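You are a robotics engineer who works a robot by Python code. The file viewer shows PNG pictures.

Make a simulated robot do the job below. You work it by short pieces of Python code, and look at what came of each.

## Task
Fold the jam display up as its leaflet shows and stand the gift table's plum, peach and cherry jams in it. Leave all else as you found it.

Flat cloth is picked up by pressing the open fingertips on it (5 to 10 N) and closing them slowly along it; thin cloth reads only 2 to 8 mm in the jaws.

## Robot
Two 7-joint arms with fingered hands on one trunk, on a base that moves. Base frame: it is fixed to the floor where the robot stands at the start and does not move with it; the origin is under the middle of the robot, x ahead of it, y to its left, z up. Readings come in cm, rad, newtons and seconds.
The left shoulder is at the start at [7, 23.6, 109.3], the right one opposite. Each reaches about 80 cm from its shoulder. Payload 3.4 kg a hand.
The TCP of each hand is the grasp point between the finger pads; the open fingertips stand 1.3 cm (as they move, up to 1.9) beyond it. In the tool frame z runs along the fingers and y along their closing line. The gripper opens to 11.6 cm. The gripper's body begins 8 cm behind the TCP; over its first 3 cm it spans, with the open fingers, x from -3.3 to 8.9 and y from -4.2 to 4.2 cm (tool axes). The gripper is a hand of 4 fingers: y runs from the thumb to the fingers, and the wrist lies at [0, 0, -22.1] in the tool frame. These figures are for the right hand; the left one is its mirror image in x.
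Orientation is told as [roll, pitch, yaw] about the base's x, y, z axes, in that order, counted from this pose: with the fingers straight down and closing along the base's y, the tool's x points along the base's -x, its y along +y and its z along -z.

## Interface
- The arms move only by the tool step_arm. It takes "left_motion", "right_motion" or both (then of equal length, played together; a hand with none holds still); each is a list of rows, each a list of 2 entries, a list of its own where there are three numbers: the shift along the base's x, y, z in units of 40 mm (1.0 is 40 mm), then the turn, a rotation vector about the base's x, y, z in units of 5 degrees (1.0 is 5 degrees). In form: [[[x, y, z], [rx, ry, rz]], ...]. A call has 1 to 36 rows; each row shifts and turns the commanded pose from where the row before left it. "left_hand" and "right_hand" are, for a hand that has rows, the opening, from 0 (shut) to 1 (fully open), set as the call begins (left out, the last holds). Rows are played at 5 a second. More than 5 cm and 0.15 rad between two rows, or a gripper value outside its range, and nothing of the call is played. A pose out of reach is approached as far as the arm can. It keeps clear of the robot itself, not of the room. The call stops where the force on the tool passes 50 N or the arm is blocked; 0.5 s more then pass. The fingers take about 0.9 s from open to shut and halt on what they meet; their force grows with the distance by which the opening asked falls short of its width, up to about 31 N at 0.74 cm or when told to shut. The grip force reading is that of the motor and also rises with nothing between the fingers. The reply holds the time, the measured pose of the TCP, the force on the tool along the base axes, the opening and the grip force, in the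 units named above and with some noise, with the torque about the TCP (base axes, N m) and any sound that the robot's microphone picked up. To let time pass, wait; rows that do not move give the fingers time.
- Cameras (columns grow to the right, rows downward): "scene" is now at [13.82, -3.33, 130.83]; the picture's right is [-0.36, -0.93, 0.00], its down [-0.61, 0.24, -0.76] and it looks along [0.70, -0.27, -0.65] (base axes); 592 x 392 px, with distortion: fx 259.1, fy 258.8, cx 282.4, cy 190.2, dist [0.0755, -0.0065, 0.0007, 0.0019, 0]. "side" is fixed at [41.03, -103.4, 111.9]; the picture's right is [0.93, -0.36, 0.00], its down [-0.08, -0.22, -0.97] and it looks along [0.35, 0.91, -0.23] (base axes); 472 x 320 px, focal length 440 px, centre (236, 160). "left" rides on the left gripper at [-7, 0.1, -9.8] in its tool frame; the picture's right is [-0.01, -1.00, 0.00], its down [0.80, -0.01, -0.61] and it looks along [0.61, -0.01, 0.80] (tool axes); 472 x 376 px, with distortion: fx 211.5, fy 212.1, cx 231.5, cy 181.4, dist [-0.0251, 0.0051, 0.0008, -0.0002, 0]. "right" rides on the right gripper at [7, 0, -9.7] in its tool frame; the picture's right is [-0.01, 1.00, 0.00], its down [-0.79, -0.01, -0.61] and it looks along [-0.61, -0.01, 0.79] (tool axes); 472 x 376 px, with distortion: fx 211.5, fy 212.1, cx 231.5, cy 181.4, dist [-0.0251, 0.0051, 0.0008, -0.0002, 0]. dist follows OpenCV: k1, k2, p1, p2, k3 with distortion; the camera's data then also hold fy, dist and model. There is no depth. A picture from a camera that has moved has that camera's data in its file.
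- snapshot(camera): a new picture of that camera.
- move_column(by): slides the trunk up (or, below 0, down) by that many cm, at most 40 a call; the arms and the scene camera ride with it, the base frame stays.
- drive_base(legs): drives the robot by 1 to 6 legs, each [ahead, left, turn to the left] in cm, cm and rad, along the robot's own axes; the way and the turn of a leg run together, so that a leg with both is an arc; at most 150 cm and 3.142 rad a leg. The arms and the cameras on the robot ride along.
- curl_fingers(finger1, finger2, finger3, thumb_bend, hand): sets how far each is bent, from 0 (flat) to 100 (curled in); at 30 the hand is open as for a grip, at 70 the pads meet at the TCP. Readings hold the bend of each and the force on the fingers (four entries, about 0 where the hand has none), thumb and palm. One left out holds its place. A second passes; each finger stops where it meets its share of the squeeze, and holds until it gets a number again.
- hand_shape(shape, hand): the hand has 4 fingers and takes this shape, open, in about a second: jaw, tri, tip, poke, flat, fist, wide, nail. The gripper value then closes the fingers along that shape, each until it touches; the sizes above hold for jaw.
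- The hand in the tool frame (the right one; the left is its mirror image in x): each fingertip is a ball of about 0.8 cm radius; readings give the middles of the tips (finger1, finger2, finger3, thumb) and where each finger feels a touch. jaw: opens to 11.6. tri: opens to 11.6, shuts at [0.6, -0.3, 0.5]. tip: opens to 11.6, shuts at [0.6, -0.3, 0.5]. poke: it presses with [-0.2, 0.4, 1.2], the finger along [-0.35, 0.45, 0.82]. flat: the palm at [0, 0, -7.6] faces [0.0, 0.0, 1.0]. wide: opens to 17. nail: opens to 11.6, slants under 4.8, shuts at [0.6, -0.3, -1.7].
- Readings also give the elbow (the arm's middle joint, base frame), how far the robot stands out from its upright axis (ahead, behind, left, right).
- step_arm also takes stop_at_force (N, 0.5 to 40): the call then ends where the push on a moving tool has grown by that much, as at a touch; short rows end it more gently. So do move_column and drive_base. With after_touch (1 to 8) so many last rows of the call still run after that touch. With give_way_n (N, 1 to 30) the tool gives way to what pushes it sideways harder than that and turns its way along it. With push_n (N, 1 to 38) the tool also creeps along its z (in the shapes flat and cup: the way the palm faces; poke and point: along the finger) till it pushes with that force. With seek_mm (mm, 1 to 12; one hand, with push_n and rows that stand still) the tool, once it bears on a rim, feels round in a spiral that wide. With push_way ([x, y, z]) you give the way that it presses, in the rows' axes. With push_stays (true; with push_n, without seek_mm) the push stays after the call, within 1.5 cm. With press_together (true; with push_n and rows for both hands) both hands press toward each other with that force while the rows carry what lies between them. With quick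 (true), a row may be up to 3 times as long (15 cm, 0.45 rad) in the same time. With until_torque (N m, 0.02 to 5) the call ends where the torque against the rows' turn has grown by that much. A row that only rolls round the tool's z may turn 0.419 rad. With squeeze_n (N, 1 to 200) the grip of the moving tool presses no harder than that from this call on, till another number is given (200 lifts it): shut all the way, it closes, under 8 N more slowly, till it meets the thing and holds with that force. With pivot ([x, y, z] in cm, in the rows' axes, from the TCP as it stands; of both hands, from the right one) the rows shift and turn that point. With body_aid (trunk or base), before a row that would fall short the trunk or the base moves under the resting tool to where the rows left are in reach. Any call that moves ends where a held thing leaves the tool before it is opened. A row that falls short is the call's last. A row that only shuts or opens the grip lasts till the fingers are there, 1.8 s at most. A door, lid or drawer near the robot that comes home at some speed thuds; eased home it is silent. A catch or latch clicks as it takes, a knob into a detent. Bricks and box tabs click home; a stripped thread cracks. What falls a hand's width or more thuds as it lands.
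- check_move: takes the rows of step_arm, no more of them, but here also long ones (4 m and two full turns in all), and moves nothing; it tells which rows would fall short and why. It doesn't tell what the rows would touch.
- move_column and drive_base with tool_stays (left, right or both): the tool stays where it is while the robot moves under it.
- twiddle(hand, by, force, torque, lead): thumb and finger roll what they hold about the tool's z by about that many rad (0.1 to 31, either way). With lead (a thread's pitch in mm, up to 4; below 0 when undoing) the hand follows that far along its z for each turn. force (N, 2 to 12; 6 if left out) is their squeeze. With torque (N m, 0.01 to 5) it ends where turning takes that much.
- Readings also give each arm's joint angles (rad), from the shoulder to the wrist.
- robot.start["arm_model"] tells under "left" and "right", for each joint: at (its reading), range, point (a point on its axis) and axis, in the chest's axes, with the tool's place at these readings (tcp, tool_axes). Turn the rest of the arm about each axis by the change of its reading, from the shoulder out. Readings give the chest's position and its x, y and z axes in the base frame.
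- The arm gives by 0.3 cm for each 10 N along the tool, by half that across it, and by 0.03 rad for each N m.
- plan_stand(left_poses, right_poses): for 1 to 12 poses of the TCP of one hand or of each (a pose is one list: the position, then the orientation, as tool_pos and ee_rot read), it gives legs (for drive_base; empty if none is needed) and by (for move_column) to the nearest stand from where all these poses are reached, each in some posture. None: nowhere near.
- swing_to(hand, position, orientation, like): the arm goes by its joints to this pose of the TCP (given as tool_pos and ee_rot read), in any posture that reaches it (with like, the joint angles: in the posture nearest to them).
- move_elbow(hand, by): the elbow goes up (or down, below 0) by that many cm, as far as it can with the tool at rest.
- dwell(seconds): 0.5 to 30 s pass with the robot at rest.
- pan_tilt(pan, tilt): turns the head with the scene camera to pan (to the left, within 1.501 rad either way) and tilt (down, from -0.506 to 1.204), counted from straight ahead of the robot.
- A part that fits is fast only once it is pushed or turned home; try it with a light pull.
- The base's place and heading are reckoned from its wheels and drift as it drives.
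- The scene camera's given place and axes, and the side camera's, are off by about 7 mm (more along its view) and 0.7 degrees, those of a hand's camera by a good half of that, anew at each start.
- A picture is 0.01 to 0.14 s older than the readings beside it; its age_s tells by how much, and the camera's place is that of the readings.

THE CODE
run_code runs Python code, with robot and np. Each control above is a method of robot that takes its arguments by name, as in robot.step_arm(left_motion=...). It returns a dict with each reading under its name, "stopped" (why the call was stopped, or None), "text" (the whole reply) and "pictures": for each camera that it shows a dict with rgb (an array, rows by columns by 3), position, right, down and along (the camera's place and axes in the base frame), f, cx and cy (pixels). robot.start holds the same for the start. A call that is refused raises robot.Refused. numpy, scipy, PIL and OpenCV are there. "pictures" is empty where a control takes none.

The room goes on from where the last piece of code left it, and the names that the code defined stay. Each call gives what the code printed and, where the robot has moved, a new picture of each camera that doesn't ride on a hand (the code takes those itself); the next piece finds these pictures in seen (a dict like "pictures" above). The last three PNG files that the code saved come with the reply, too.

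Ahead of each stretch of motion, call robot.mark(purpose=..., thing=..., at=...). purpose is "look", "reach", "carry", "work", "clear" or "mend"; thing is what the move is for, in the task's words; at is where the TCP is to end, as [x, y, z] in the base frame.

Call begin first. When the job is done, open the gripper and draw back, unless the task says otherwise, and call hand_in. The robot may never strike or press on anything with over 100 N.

Request:
begin()

```text
The code runs in /workdir/runs/start0.
t: 0.0
left_tool_pos: [46.42, 11.06, 94.07]
left_ee_rot: [0.0, 0.001, 0.0]
left_ft_force: [-0.4, 0.3, 0.0]
left_torque: [0.01, -0.03, -0.02]
left_width: 11.58
left_finger_force: 0.1
left_shape: jaw
left_bend: [30.0, 30.0, 30.0, 30.0]
left_finger forces: [0.0, 0.1, 0.0, 0.0, 0.1, 0.0]
left_fingertips: [[-1.91, 6.6, 0.47], [1.92, 6.72, 0.59], [1.97, -6.56, 0.52], [-1.86, -6.64, 0.48]]
left_joint angles: [1.36, 0.543, -1.103, 1.742, -1.7, 1.95, -0.44]
left_elbow: [31.59, 35.24, 105.09]
right_tool_pos: [37.28, -17.38, 95.63]
right_ee_rot: [0.001, 0.002, 0.001]
right_ft_force: [-0.5, 0.5, -0.2]
right_torque: [0.02, -0.06, 0.02]
right_width: 11.58
right_finger_force: 0.0
right_shape: jaw
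right_bend: [30.0, 30.0, 30.0, 30.0]
right_finger forces: [0.1, 0.1, 0.0, 0.0, 0.1, 0.0]
right_fingertips: [[1.94, 6.58, 0.53], [-1.93, 6.6, 0.51], [-1.97, -6.66, 0.46], [1.93, -6.64, 0.42]]
right_joint angles: [1.255, 0.853, -0.934, 2.183, -1.518, 2.011, 2.845]
right_elbow: [26.58, -42.64, 104.5]
trunk travel left (down, up): [-60.0, 34.0]
robot x, y, heading: [0.19, -0.19, 0.001]
stands out: [55.9, 26.3, 42.8, 50.0]
chest position: [0.18, 0.04, 109.37]
chest axes: [[1.0, 0.0, -0.0028], [0.0, 1.0, 0.0003], [0.0028, -0.0003, 1.0]]
head pan, tilt: [-0.372, 0.71]
at 0 s; pictures: scene, side
```

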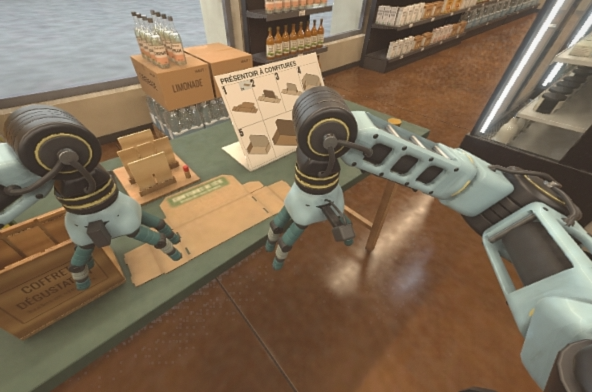

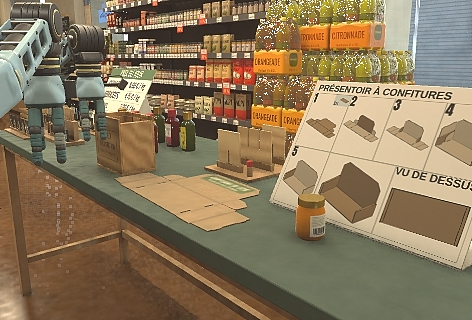

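```python
import numpy as np, cv2, json
from PIL import Image
def save(img,name,s=1,crop=None):
    a=img
    if crop is not None:
        x0,y0,x1,y1=crop
        a=a[y0:y1,x0:x1]
    a=cv2.resize(a,None,fx=s,fy=s,interpolation=cv2.INTER_CUBIC)
    Image.fromarray(a).save(name)
print(robot.start.keys())
print(robot.start['arm_model'])
P={}
for c in ['scene','side','left','right']:
    r=robot.snapshot(camera=c)
    P[c]=r['pictures'][c]
    print(c,{k:v for k,v in P[c].items() if k!='rgb'})
save(P['side']['rgb'],'a.png',3)
save(P['left']['rgb'],'b.png',2.5)
save(P['right']['rgb'],'c.png',2.5)
```

```text
dict_keys(['stopped', 'text', 't', 'left_tool_pos', 'left_ee_rot', 'left_ft_force', 'left_torque', 'left_width', 'left_finger_force', 'left_shape', 'left_bend', 'left_finger forces', 'left_fingertips', 'left_joint angles', 'left_elbow', 'right_tool_pos', 'right_ee_rot', 'right_ft_force', 'right_torque', 'right_width', 'right_finger_force', 'right_shape', 'right_bend', 'right_finger forces', 'right_fingertips', 'right_joint angles', 'right_elbow', 'trunk travel left (down, up)', 'robot x, y, heading', 'stands out', 'chest position', 'chest axes', 'head pan, tilt', 'pictures', 'arm_model'])
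{'left': {'at': [1.35979, 0.54262, -1.1027, 1.74166, -1.70013, 1.94918, -0.43965], 'range': [[-1.15192, 2.96706], [-0.40143, 2.56563], [-2.56563, 2.56563], [0.03491, 2.51327], [-2.86234, 2.86234], [-2.00713, 2.00713], [-3.00197, 3.00197]], 'point': [[6.69, 16.96, 0.02], [6.69, 23.65, 0.02], [13.57, 27.88, -1.43], [31.17, 35.58, -3.83], [37.62, 28.5, -0.55], [45.75, 11.15, 7.11], [45.78, 11.14, 1.61]], 'axis': [[0.0, -1.0, 0.0003], [0.2066, 0.0003, 0.9784], [-0.8379, -0.5163, 0.1771], [0.0436, -0.3867, -0.9212], [-0.3938, 0.8408, -0.3716], [0.9049, 0.4256, 0.0041], [-0.0047, 0.0003, 1.0]], 'slides': [False, False, False, False, False, False, False], 'tcp': [45.85, 11.14, -15.03], 'tool_axes': [[-1.0, -0.0001, -0.0047], [-0.0001, 1.0, -0.0003], [0.0047, -0.0003, -1.0]]}, 'right': {'at': [1.25437, 0.85312, -0.9341, 2.18306, -1.51861, 2.0101, 2.84524], 'range': [[-1.15192, 2.96706], [-0.40143, 2.56563], [-2.56563, 2.56563], [0.03491, 2.51327], [-2.86234, 2.86234], [-2.00713, 2.00713], [-3.00197, 3.00197]], 'point': [[6.69, -16.88, 0.03], [6.69, -23.57, 0.04], [11.82, -29.75, -1.63], [25.98, -42.66, -4.42], [31.24, -35.15, -0.13], [36.65, -17.28, 8.67], [36.68, -17.28, 3.17]], 'axis': [[0.0, -1.0, 0.0003], [-0.3085, -0.0003, -0.9512], [0.6255, -0.7534, -0.2026], [-0.1781, -0.3907, 0.9031], [0.2622, 0.8658, 0.4262], [-0.9564, 0.2919, -0.0046], [0.0046, -0.0004, -1.0]], 'slides': [False, False, False, False, False, False, False], 'tcp': [36.76, -17.29, -13.48], 'tool_axes': [[-1.0, -0.0001, -0.0046], [-0.0001, 1.0, -0.0004], [0.0046, -0.0004, -1.0]]}}
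scene {'position': array([ 13.82,  -3.33, 130.83]), 'right': array([-3.628e-01, -9.318e-01,  7.000e-04]), 'down': array([-0.6104,  0.2371, -0.7558]), 'along': array([ 0.7041, -0.2747, -0.6548]), 'f': 259.1, 'cx': 282.4, 'cy': 190.2, 'fy': 258.8, 'dist': array([ 0.0755, -0.0065,  0.0007,  0.0019,  0.    ]), 'model': 'radial', 'age_s': 0.044}
side {'position': array([  41.03, -103.4 ,  111.9 ]), 'right': array([ 0.9316, -0.3635,  0.    ]), 'down': array([-0.0842, -0.2159, -0.9728]), 'along': array([ 0.3536,  0.9062, -0.2317]), 'f': 439.6, 'cx': 236.0, 'cy': 160.0, 'age_s': 0.026}
left {'position': array([ 53.3 ,  11.26, 103.9 ]), 'right': array([ 8.3e-03, -1.0e+00,  3.0e-04]), 'down': array([-0.7932, -0.0063,  0.609 ]), 'along': array([-0.609 , -0.0053, -0.7931]), 'f': 211.5, 'cx': 231.5, 'cy': 181.4, 'fy': 212.1, 'dist': array([-0.0251,  0.0051,  0.0008, -0.0002,  0.    ]), 'model': 'radial', 'age_s': 0.052}
right {'position': array([ 30.24, -17.31, 105.36]), 'right': array([0.008 , 1.    , 0.0018]), 'down': array([ 0.7956, -0.0075,  0.6059]), 'along': array([ 0.6058, -0.0035, -0.7956]), 'f': 211.5, 'cx': 231.5, 'cy': 181.4, 'fy': 212.1, 'dist': array([-0.0251,  0.0051,  0.0008, -0.0002,  0.    ]), 'model': 'radial', 'age_s': 0.043}
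at 0 s; pictures: a.png, b.png, c.png
```

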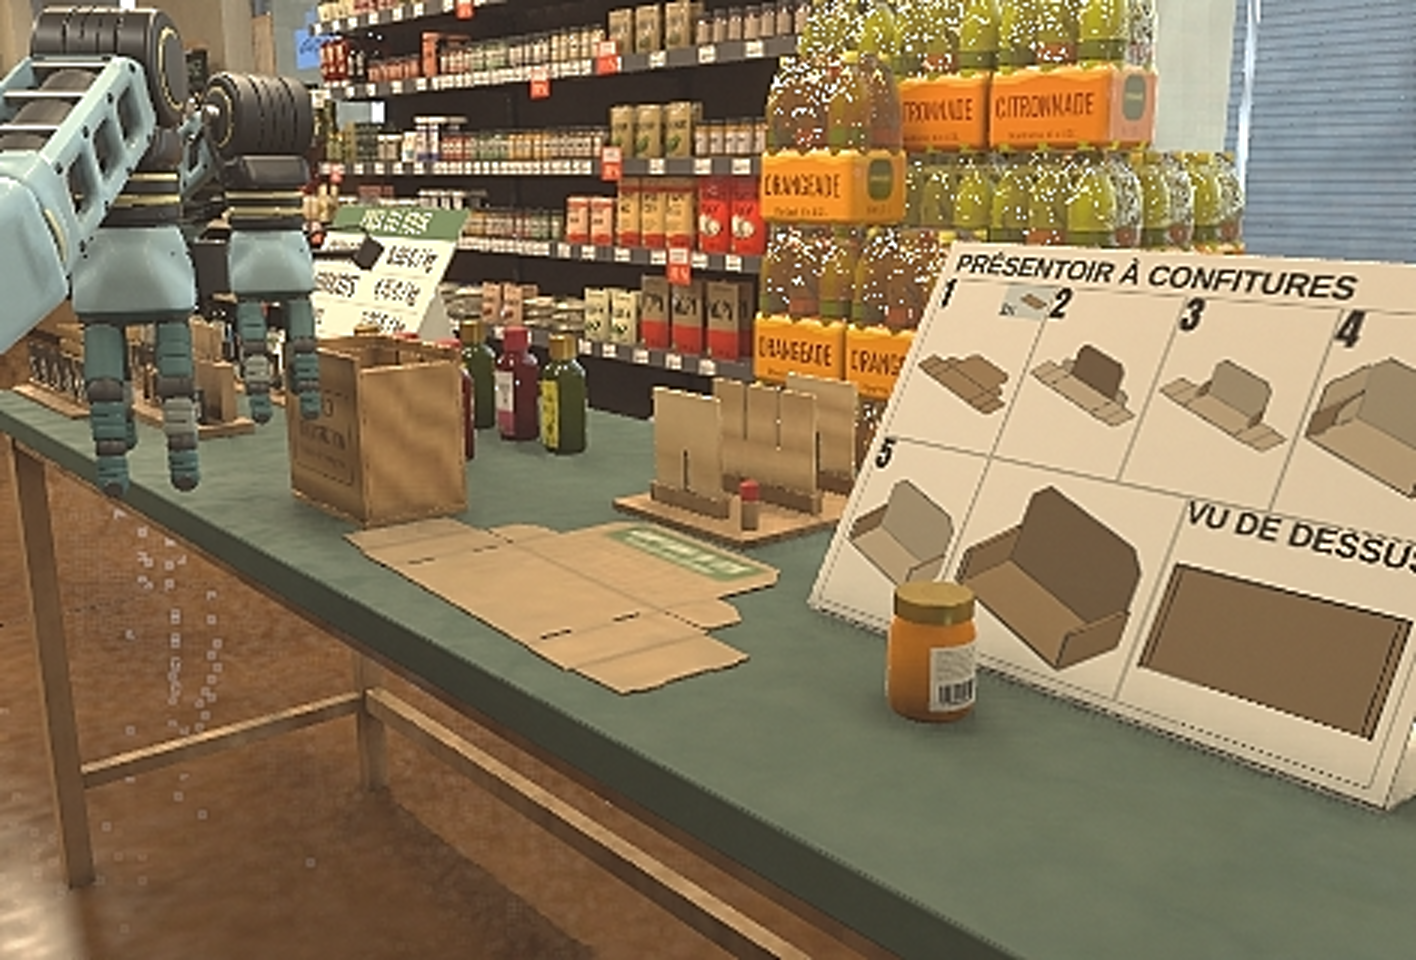

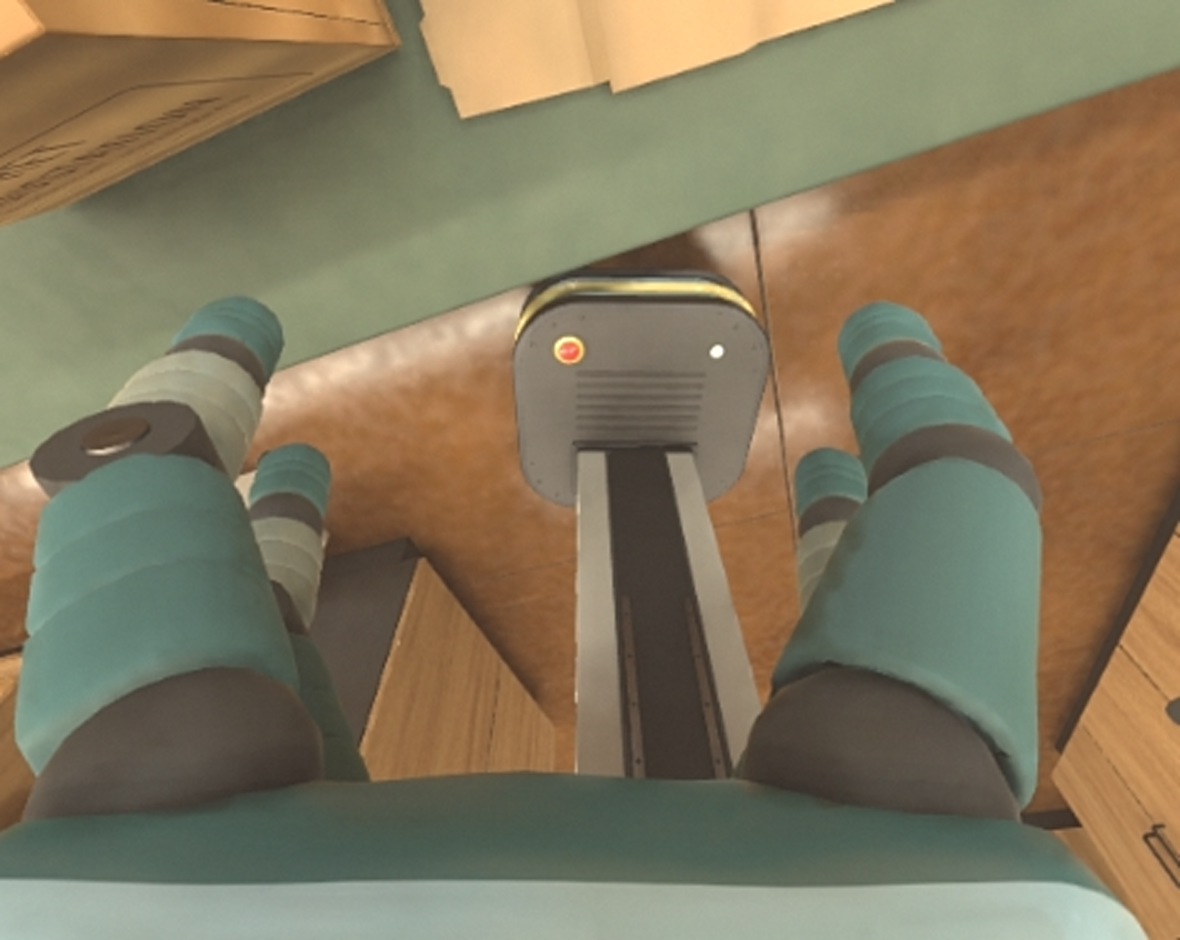

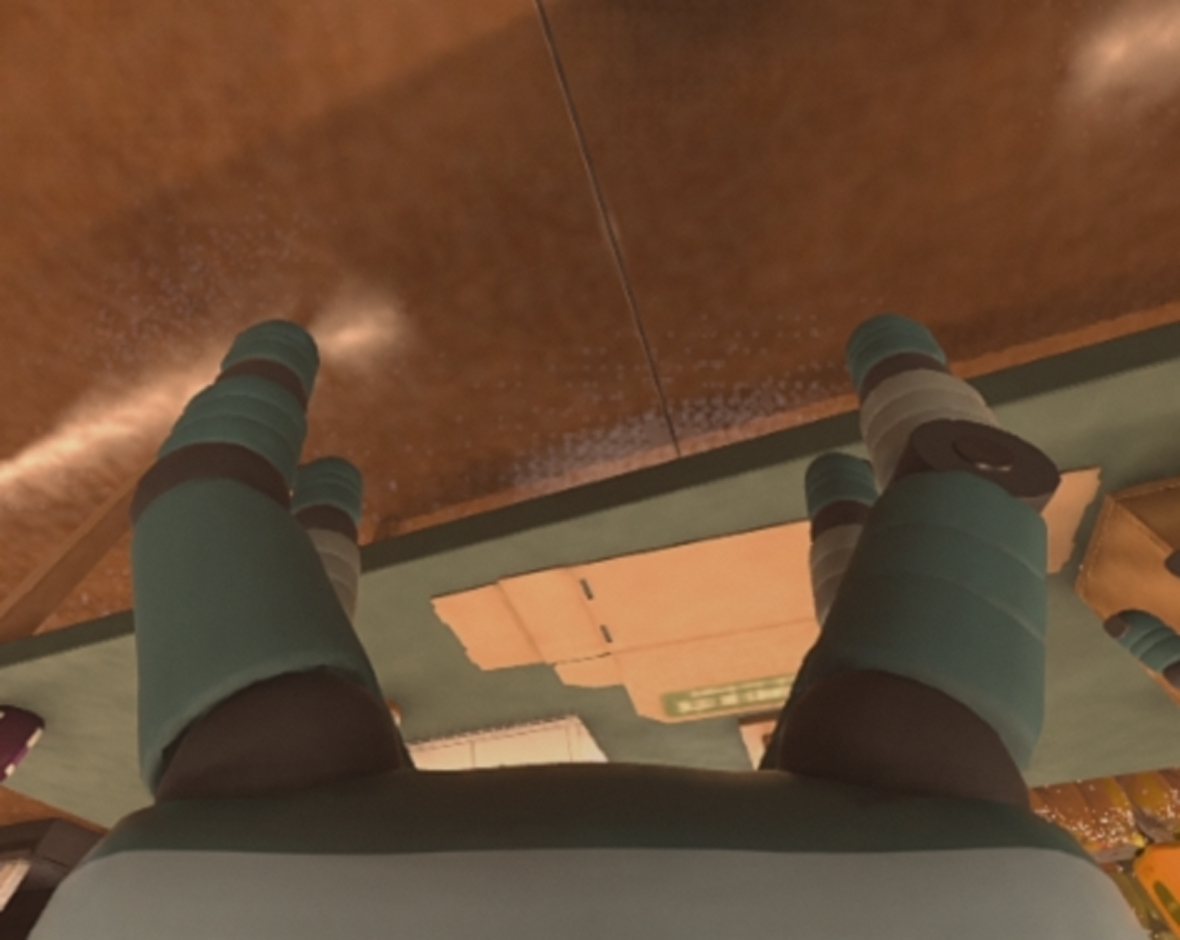

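```python
def snap(c,n=1):
    acc=None
    for i in range(n):
        r=robot.snapshot(camera=c); p=r['pictures'][c]
        acc=p['rgb'].astype(np.float32) if acc is None else acc+p['rgb']
    p=dict(p); p['rgb']=np.clip(acc/n+0.5,0,255).astype(np.uint8)
    return p
S0=snap('side',8); C0=snap('scene',8)
save(S0['rgb'],'a.png',6,(260,70,472,275))
save(C0['rgb'],'b.png',3)
save(S0['rgb'],'c.png',8,(105,120,290,240))
```

```text
at 0 s; pictures: a.png, b.png, c.png
```

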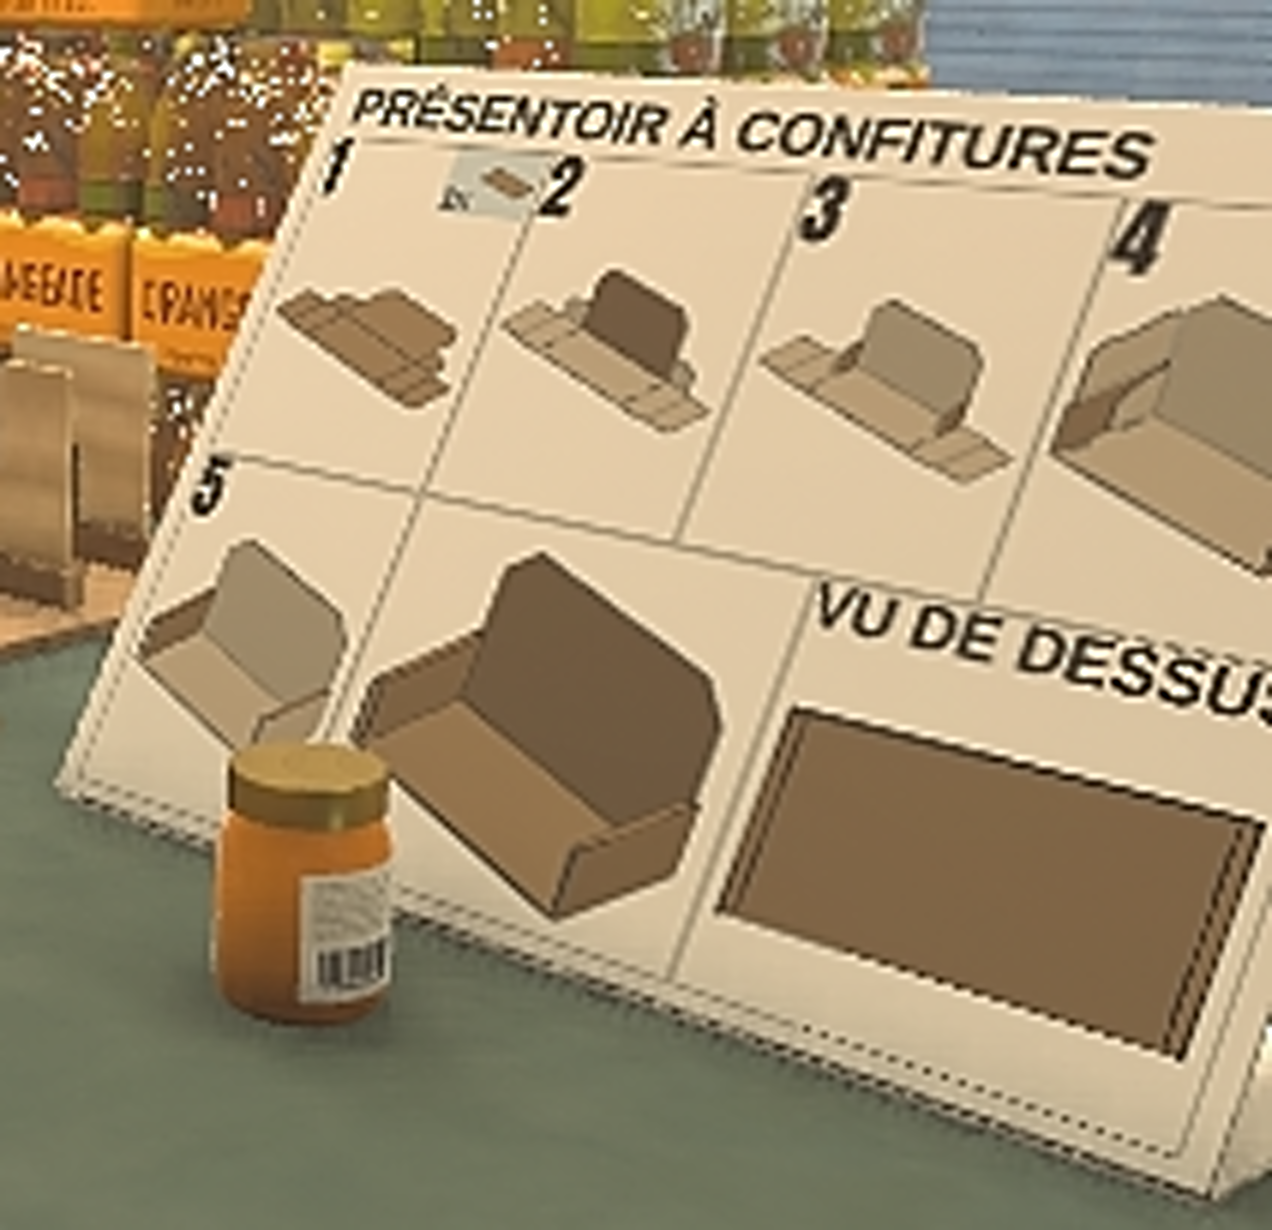

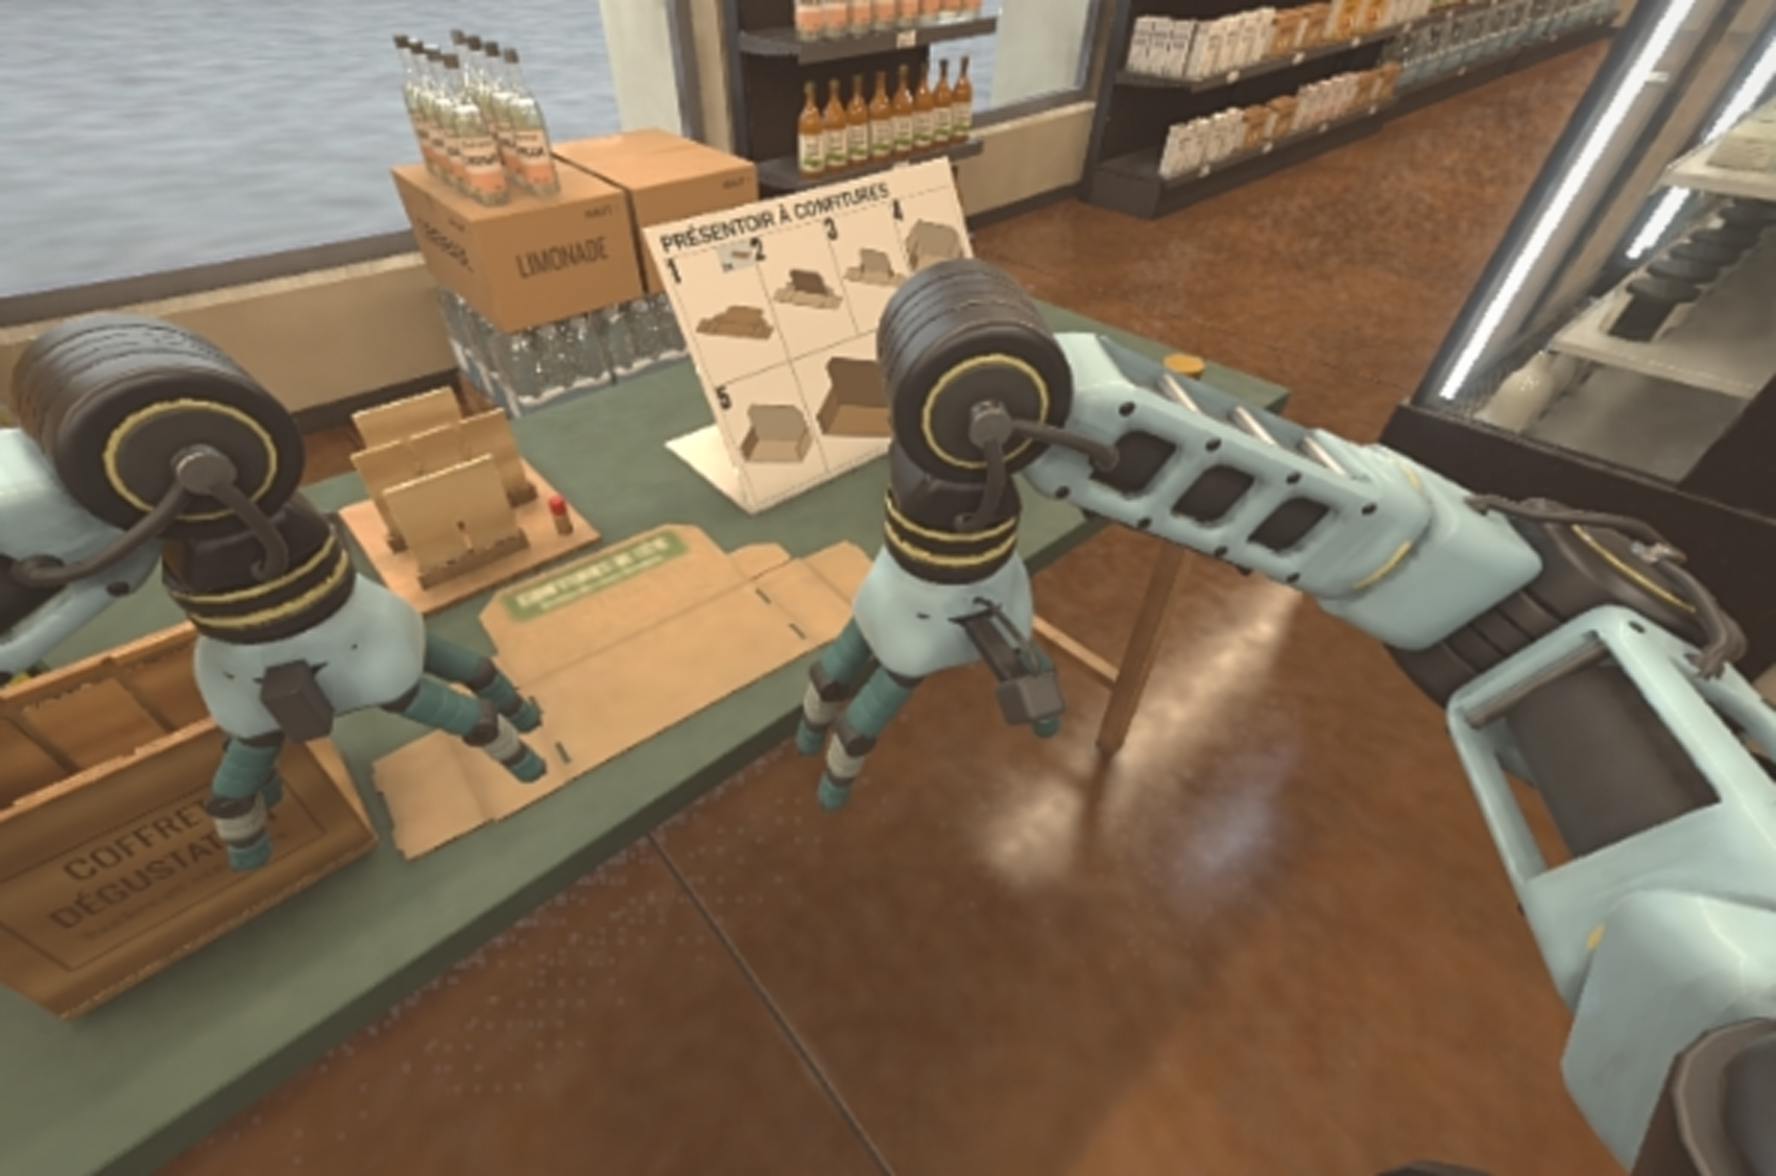

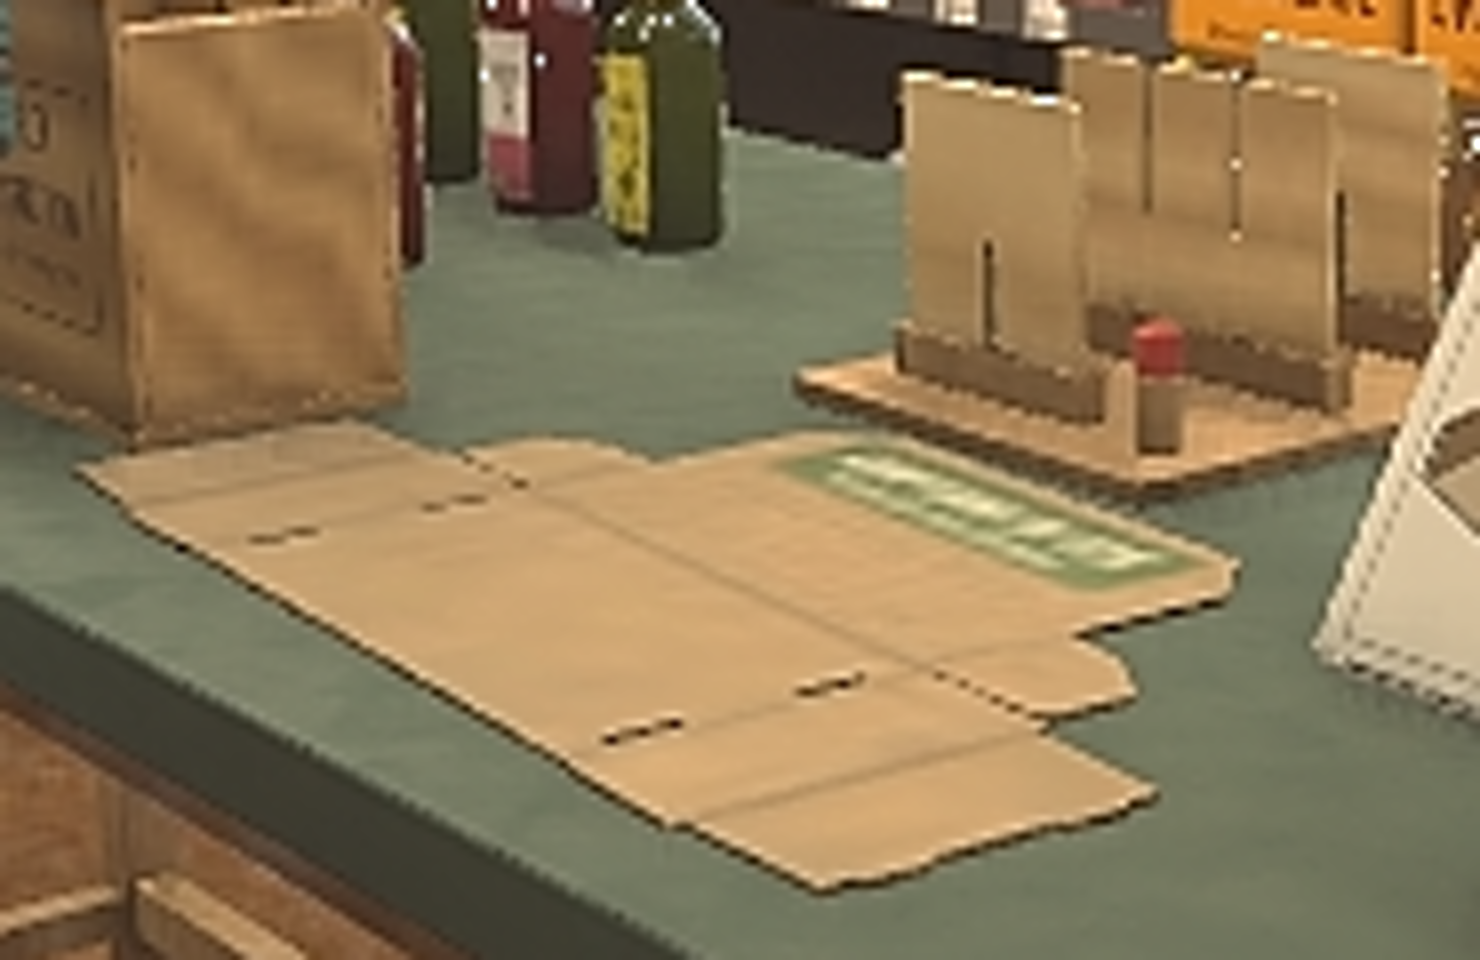

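```python
def ray(p,u,v):
    f=p['f']; fy=p.get('fy',f)
    if 'dist' in p:
        K=np.array([[f,0,p['cx']],[0,fy,p['cy']],[0,0,1]])
        x,y=cv2.undistortPointsIter(np.array([[[u,v]]],float),K,np.array(p['dist'],float),None,None,(cv2.TERM_CRITERIA_COUNT|cv2.TERM_CRITERIA_EPS,50,1e-9))[0,0]
    else:
        x,y=(u-p['cx'])/f,(v-p['cy'])/f
    d=x*np.array(p['right'])+y*np.array(p['down'])+np.array(p['along'])
    return np.array(p['position'],float),d/np.linalg.norm(d)
def proj(p,X):
    X=np.atleast_2d(np.array(X,float))-np.array(p['position'])
    x=X@np.array(p['right']);y=X@np.array(p['down']);z=X@np.array(p['along'])
    x=x/z;y=y/z
    if 'dist' in p:
        k1,k2,p1,p2,k3=p['dist']; r2=x*x+y*y
        s=1+k1*r2+k2*r2*r2+k3*r2**3
        x,y=x*s+2*p1*x*y+p2*(r2+2*x*x), y*s+p1*(r2+2*y*y)+2*p2*x*y
    return np.stack([p['f']*x+p['cx'],p.get('fy',p['f'])*y+p['cy']],1)
def tri(*obs):
    A=np.zeros((3,3));b=np.zeros(3);R=[]
    for p,u,v in obs:
        o,d=ray(p,u,v);M=np.eye(3)-np.outer(d,d);A+=M;b+=M@o;R.append((o,M))
    X=np.linalg.solve(A,b)
    return X,[round(float(np.linalg.norm(M@(X-o))),2) for o,M in R]
def onz(p,u,v,z):
    o,d=ray(p,u,v); return o+d*(z-o[2])/d[2]
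def uv(x,y,s,crop=(0,0)):
    return ((x+0.5)/s-0.5+crop[0],(y+0.5)/s-0.5+crop[1])
pairs={'near-left corner':((408,858),(78,468)),'left far corner':((375,765),(345,420)),'slot L near':((562,752),(285,537)),'slot R near':((797,630),(642,732)),'slot R far':((764,595),(830,686)),'header R':((692,526),(1238,562)),'header L':((498,592),(880,432)),'leaflet BL':((752,514),(1318,655)),'redcap':((557,500),(1158,325))}
for k,(a,b) in pairs.items():
    X,e=tri((C0,*uv(*a,3)),(S0,*uv(*b,8,(105,120))))
    print(k,X.round(1),e)
```

```text
near-left corner [51.8 14.6 79.7] [0.13, 0.13]
left far corner [61.2 17.2 79.7] [0.24, 0.24]
slot L near [57.   4.  79.7] [0.14, 0.14]
slot R near [ 62.9 -17.4  79.7] [0.08, 0.08]
slot R far [ 68.6 -15.9  79.8] [0.1, 0.1]
header R [ 82.3 -11.9  80.1] [0.64, 0.64]
header L [78.   7.7 80.1] [0.14, 0.14]
leaflet BL [ 82.  -18.5  79.7] [0.26, 0.26]
redcap [85.2  0.6 84.6] [0.41, 0.41]
at 0 s; pictures: none, as the robot has not moved
```

```python
def rectify(p,z,org,th,ar,br,res=20,grid=True,name=None):
    # a: along heading th (away from the robot), b: to the left. image: up = +a, left=+b
    ea=np.array([np.cos(th),np.sin(th),0]);eb=np.array([-np.sin(th),np.cos(th),0])
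    A=np.arange(ar[1],ar[0],-1/res);B=np.arange(br[1],br[0],-1/res)
    BB,AA=np.meshgrid(B,A)
    X=np.array([org[0],org[1],z])+AA[...,None]*ea+BB[...,None]*eb
    U=proj(p,X.reshape(-1,3)).reshape(AA.shape+(2,)).astype(np.float32)
    im=cv2.remap(p['rgb'],U[...,0],U[...,1],cv2.INTER_CUBIC)
    im=np.ascontiguousarray(im)
    if grid:
        for a in range(int(np.ceil(ar[0])),int(ar[1])+1):
            y=int(round((ar[1]-a)*res))
            cv2.line(im,(0,y),(12 if a%5==0 else 6,y),(255,255,0),1)
            if a%5==0: cv2.putText(im,str(a),(14,y+4),0,0.45,(255,255,0),1)
        for b in range(int(np.ceil(br[0])),int(br[1])+1):
            x=int(round((br[1]-b)*res))
            cv2.line(im,(x,0),(x,12 if b%5==0 else 6),(255,255,0),1)
            if b%5==0: cv2.putText(im,str(b),(x-8,26),0,0.45,(255,255,0),1)
        for a in range(int(np.ceil(ar[0]/5))*5,int(ar[1])+1,5):
            for b in range(int(np.ceil(br[0]/5))*5,int(br[1])+1,5):
                cv2.drawMarker(im,(int(round((br[1]-b)*res)),int(round((ar[1]-a)*res))),(0,0,255),cv2.MARKER_CROSS,6,1)
    if name: Image.fromarray(im).save(name)
    return im
th=np.radians(15.4); org=(60,-6.7)
rectify(C0,79.75,org,th,(-15,40),(-35,35),20,name='a.png')
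rectify(S0,79.75,org,th,(-15,40),(-35,35),20,name='b.png')
R0=snap('right',4);L0=snap('left',4)
rectify(R0,79.75,org,th,(-15,40),(-35,35),20,name='c.png');
```

```text
at 0 s; pictures: a.png, b.png, c.png
```

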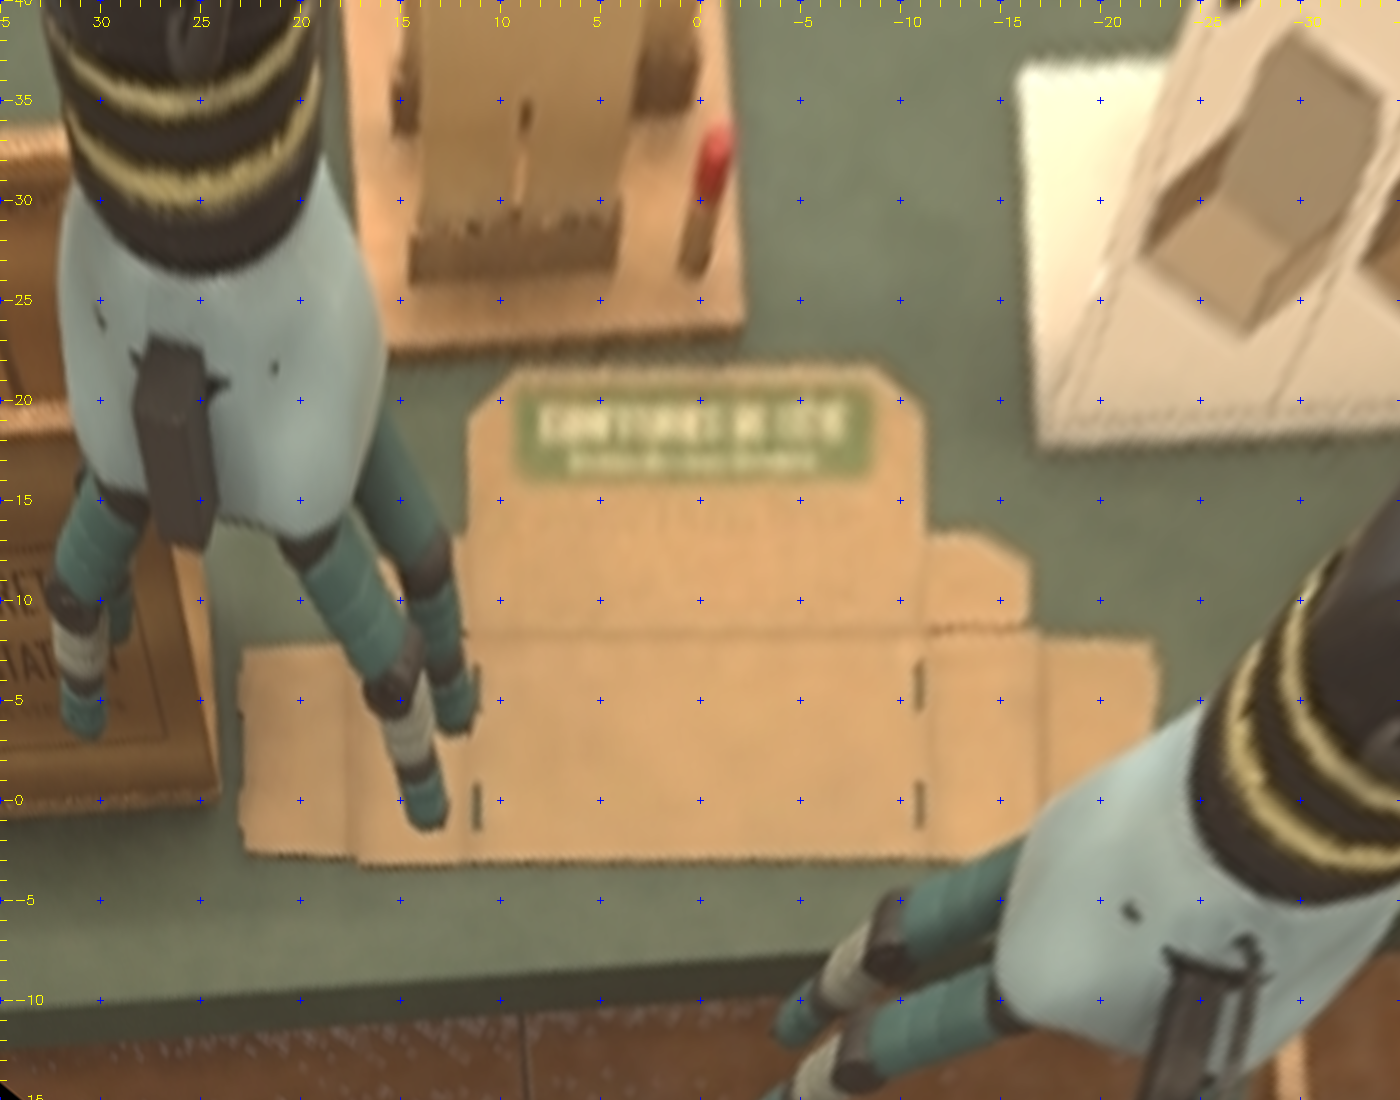

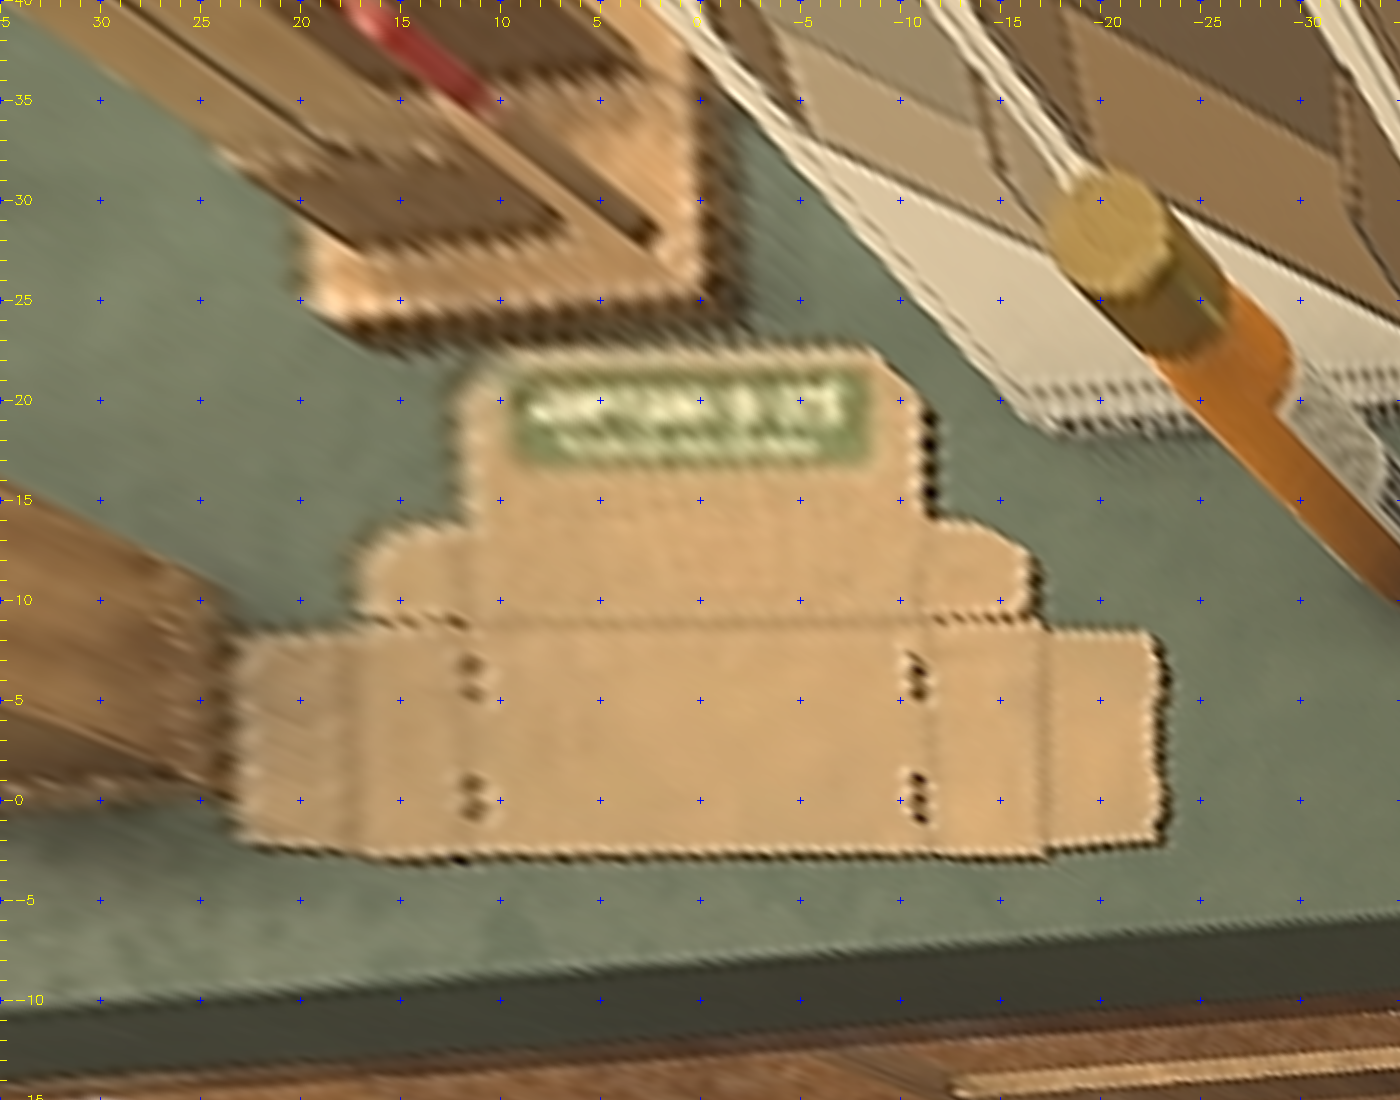

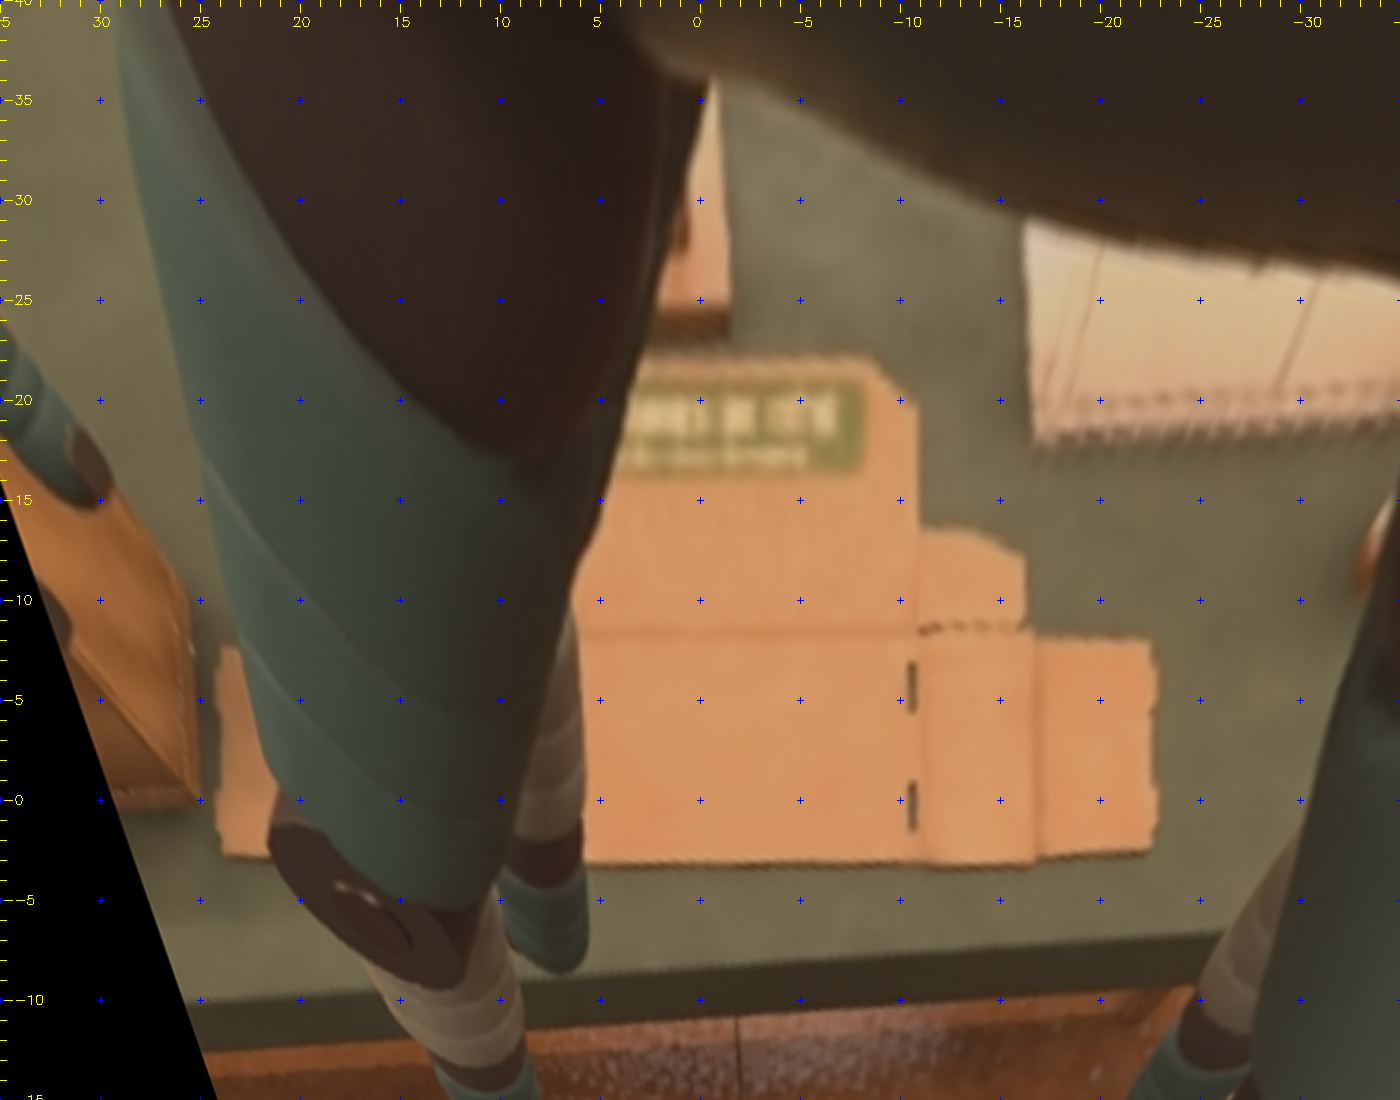

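```python
robot.mark(purpose="look",thing="the gift table's jams",at=[46.4,11.1,94.1])
r=robot.pan_tilt(pan=0.85,tilt=0.55)
C1=snap('scene',6); save(C1['rgb'],'a.png',3)
print(r['text'])
```

```text
t: 1.8
left_tool_pos: [46.41, 11.08, 94.07]
left_ee_rot: [0.0, 0.001, 0.0]
left_ft_force: [-0.4, 0.2, -0.1]
left_torque: [0.0, -0.01, 0.02]
left_width: 11.58
left_finger_force: 0.0
left_shape: jaw
left_bend: [30.0, 30.0, 30.0, 30.0]
left_finger forces: [0.0, 0.1, 0.0, 0.1, 0.0, 0.0]
left_fingertips: [[-1.91, 6.6, 0.47], [1.92, 6.72, 0.59], [1.97, -6.56, 0.52], [-1.86, -6.64, 0.48]]
left_joint angles: [1.36, 0.543, -1.103, 1.742, -1.7, 1.95, -0.44]
left_elbow: [31.59, 35.24, 105.09]
right_tool_pos: [37.3, -17.38, 95.62]
right_ee_rot: [0.001, 0.002, 0.001]
right_ft_force: [0.3, -0.8, 0.1]
right_torque: [0.05, -0.01, 0.01]
right_width: 11.58
right_finger_force: 0.0
right_shape: jaw
right_bend: [30.0, 30.0, 30.0, 30.0]
right_finger forces: [0.1, 0.0, 0.0, 0.0, 0.1, 0.0]
right_fingertips: [[1.94, 6.58, 0.53], [-1.93, 6.6, 0.51], [-1.97, -6.66, 0.46], [1.93, -6.64, 0.42]]
right_joint angles: [1.255, 0.853, -0.934, 2.182, -1.518, 2.011, 2.845]
right_elbow: [26.58, -42.64, 104.5]
trunk travel left (down, up): [-60.0, 34.0]
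robot x, y, heading: [0.19, -0.19, 0.001]
stands out: [55.9, 26.3, 42.8, 50.0]
chest position: [0.18, 0.05, 109.37]
chest axes: [[1.0, 0.0, -0.0028], [0.0, 1.0, 0.0003], [0.0028, -0.0003, 1.0]]
head pan, tilt: [0.85, 0.55]
at 2 s; pictures: scene, side, a.png
```

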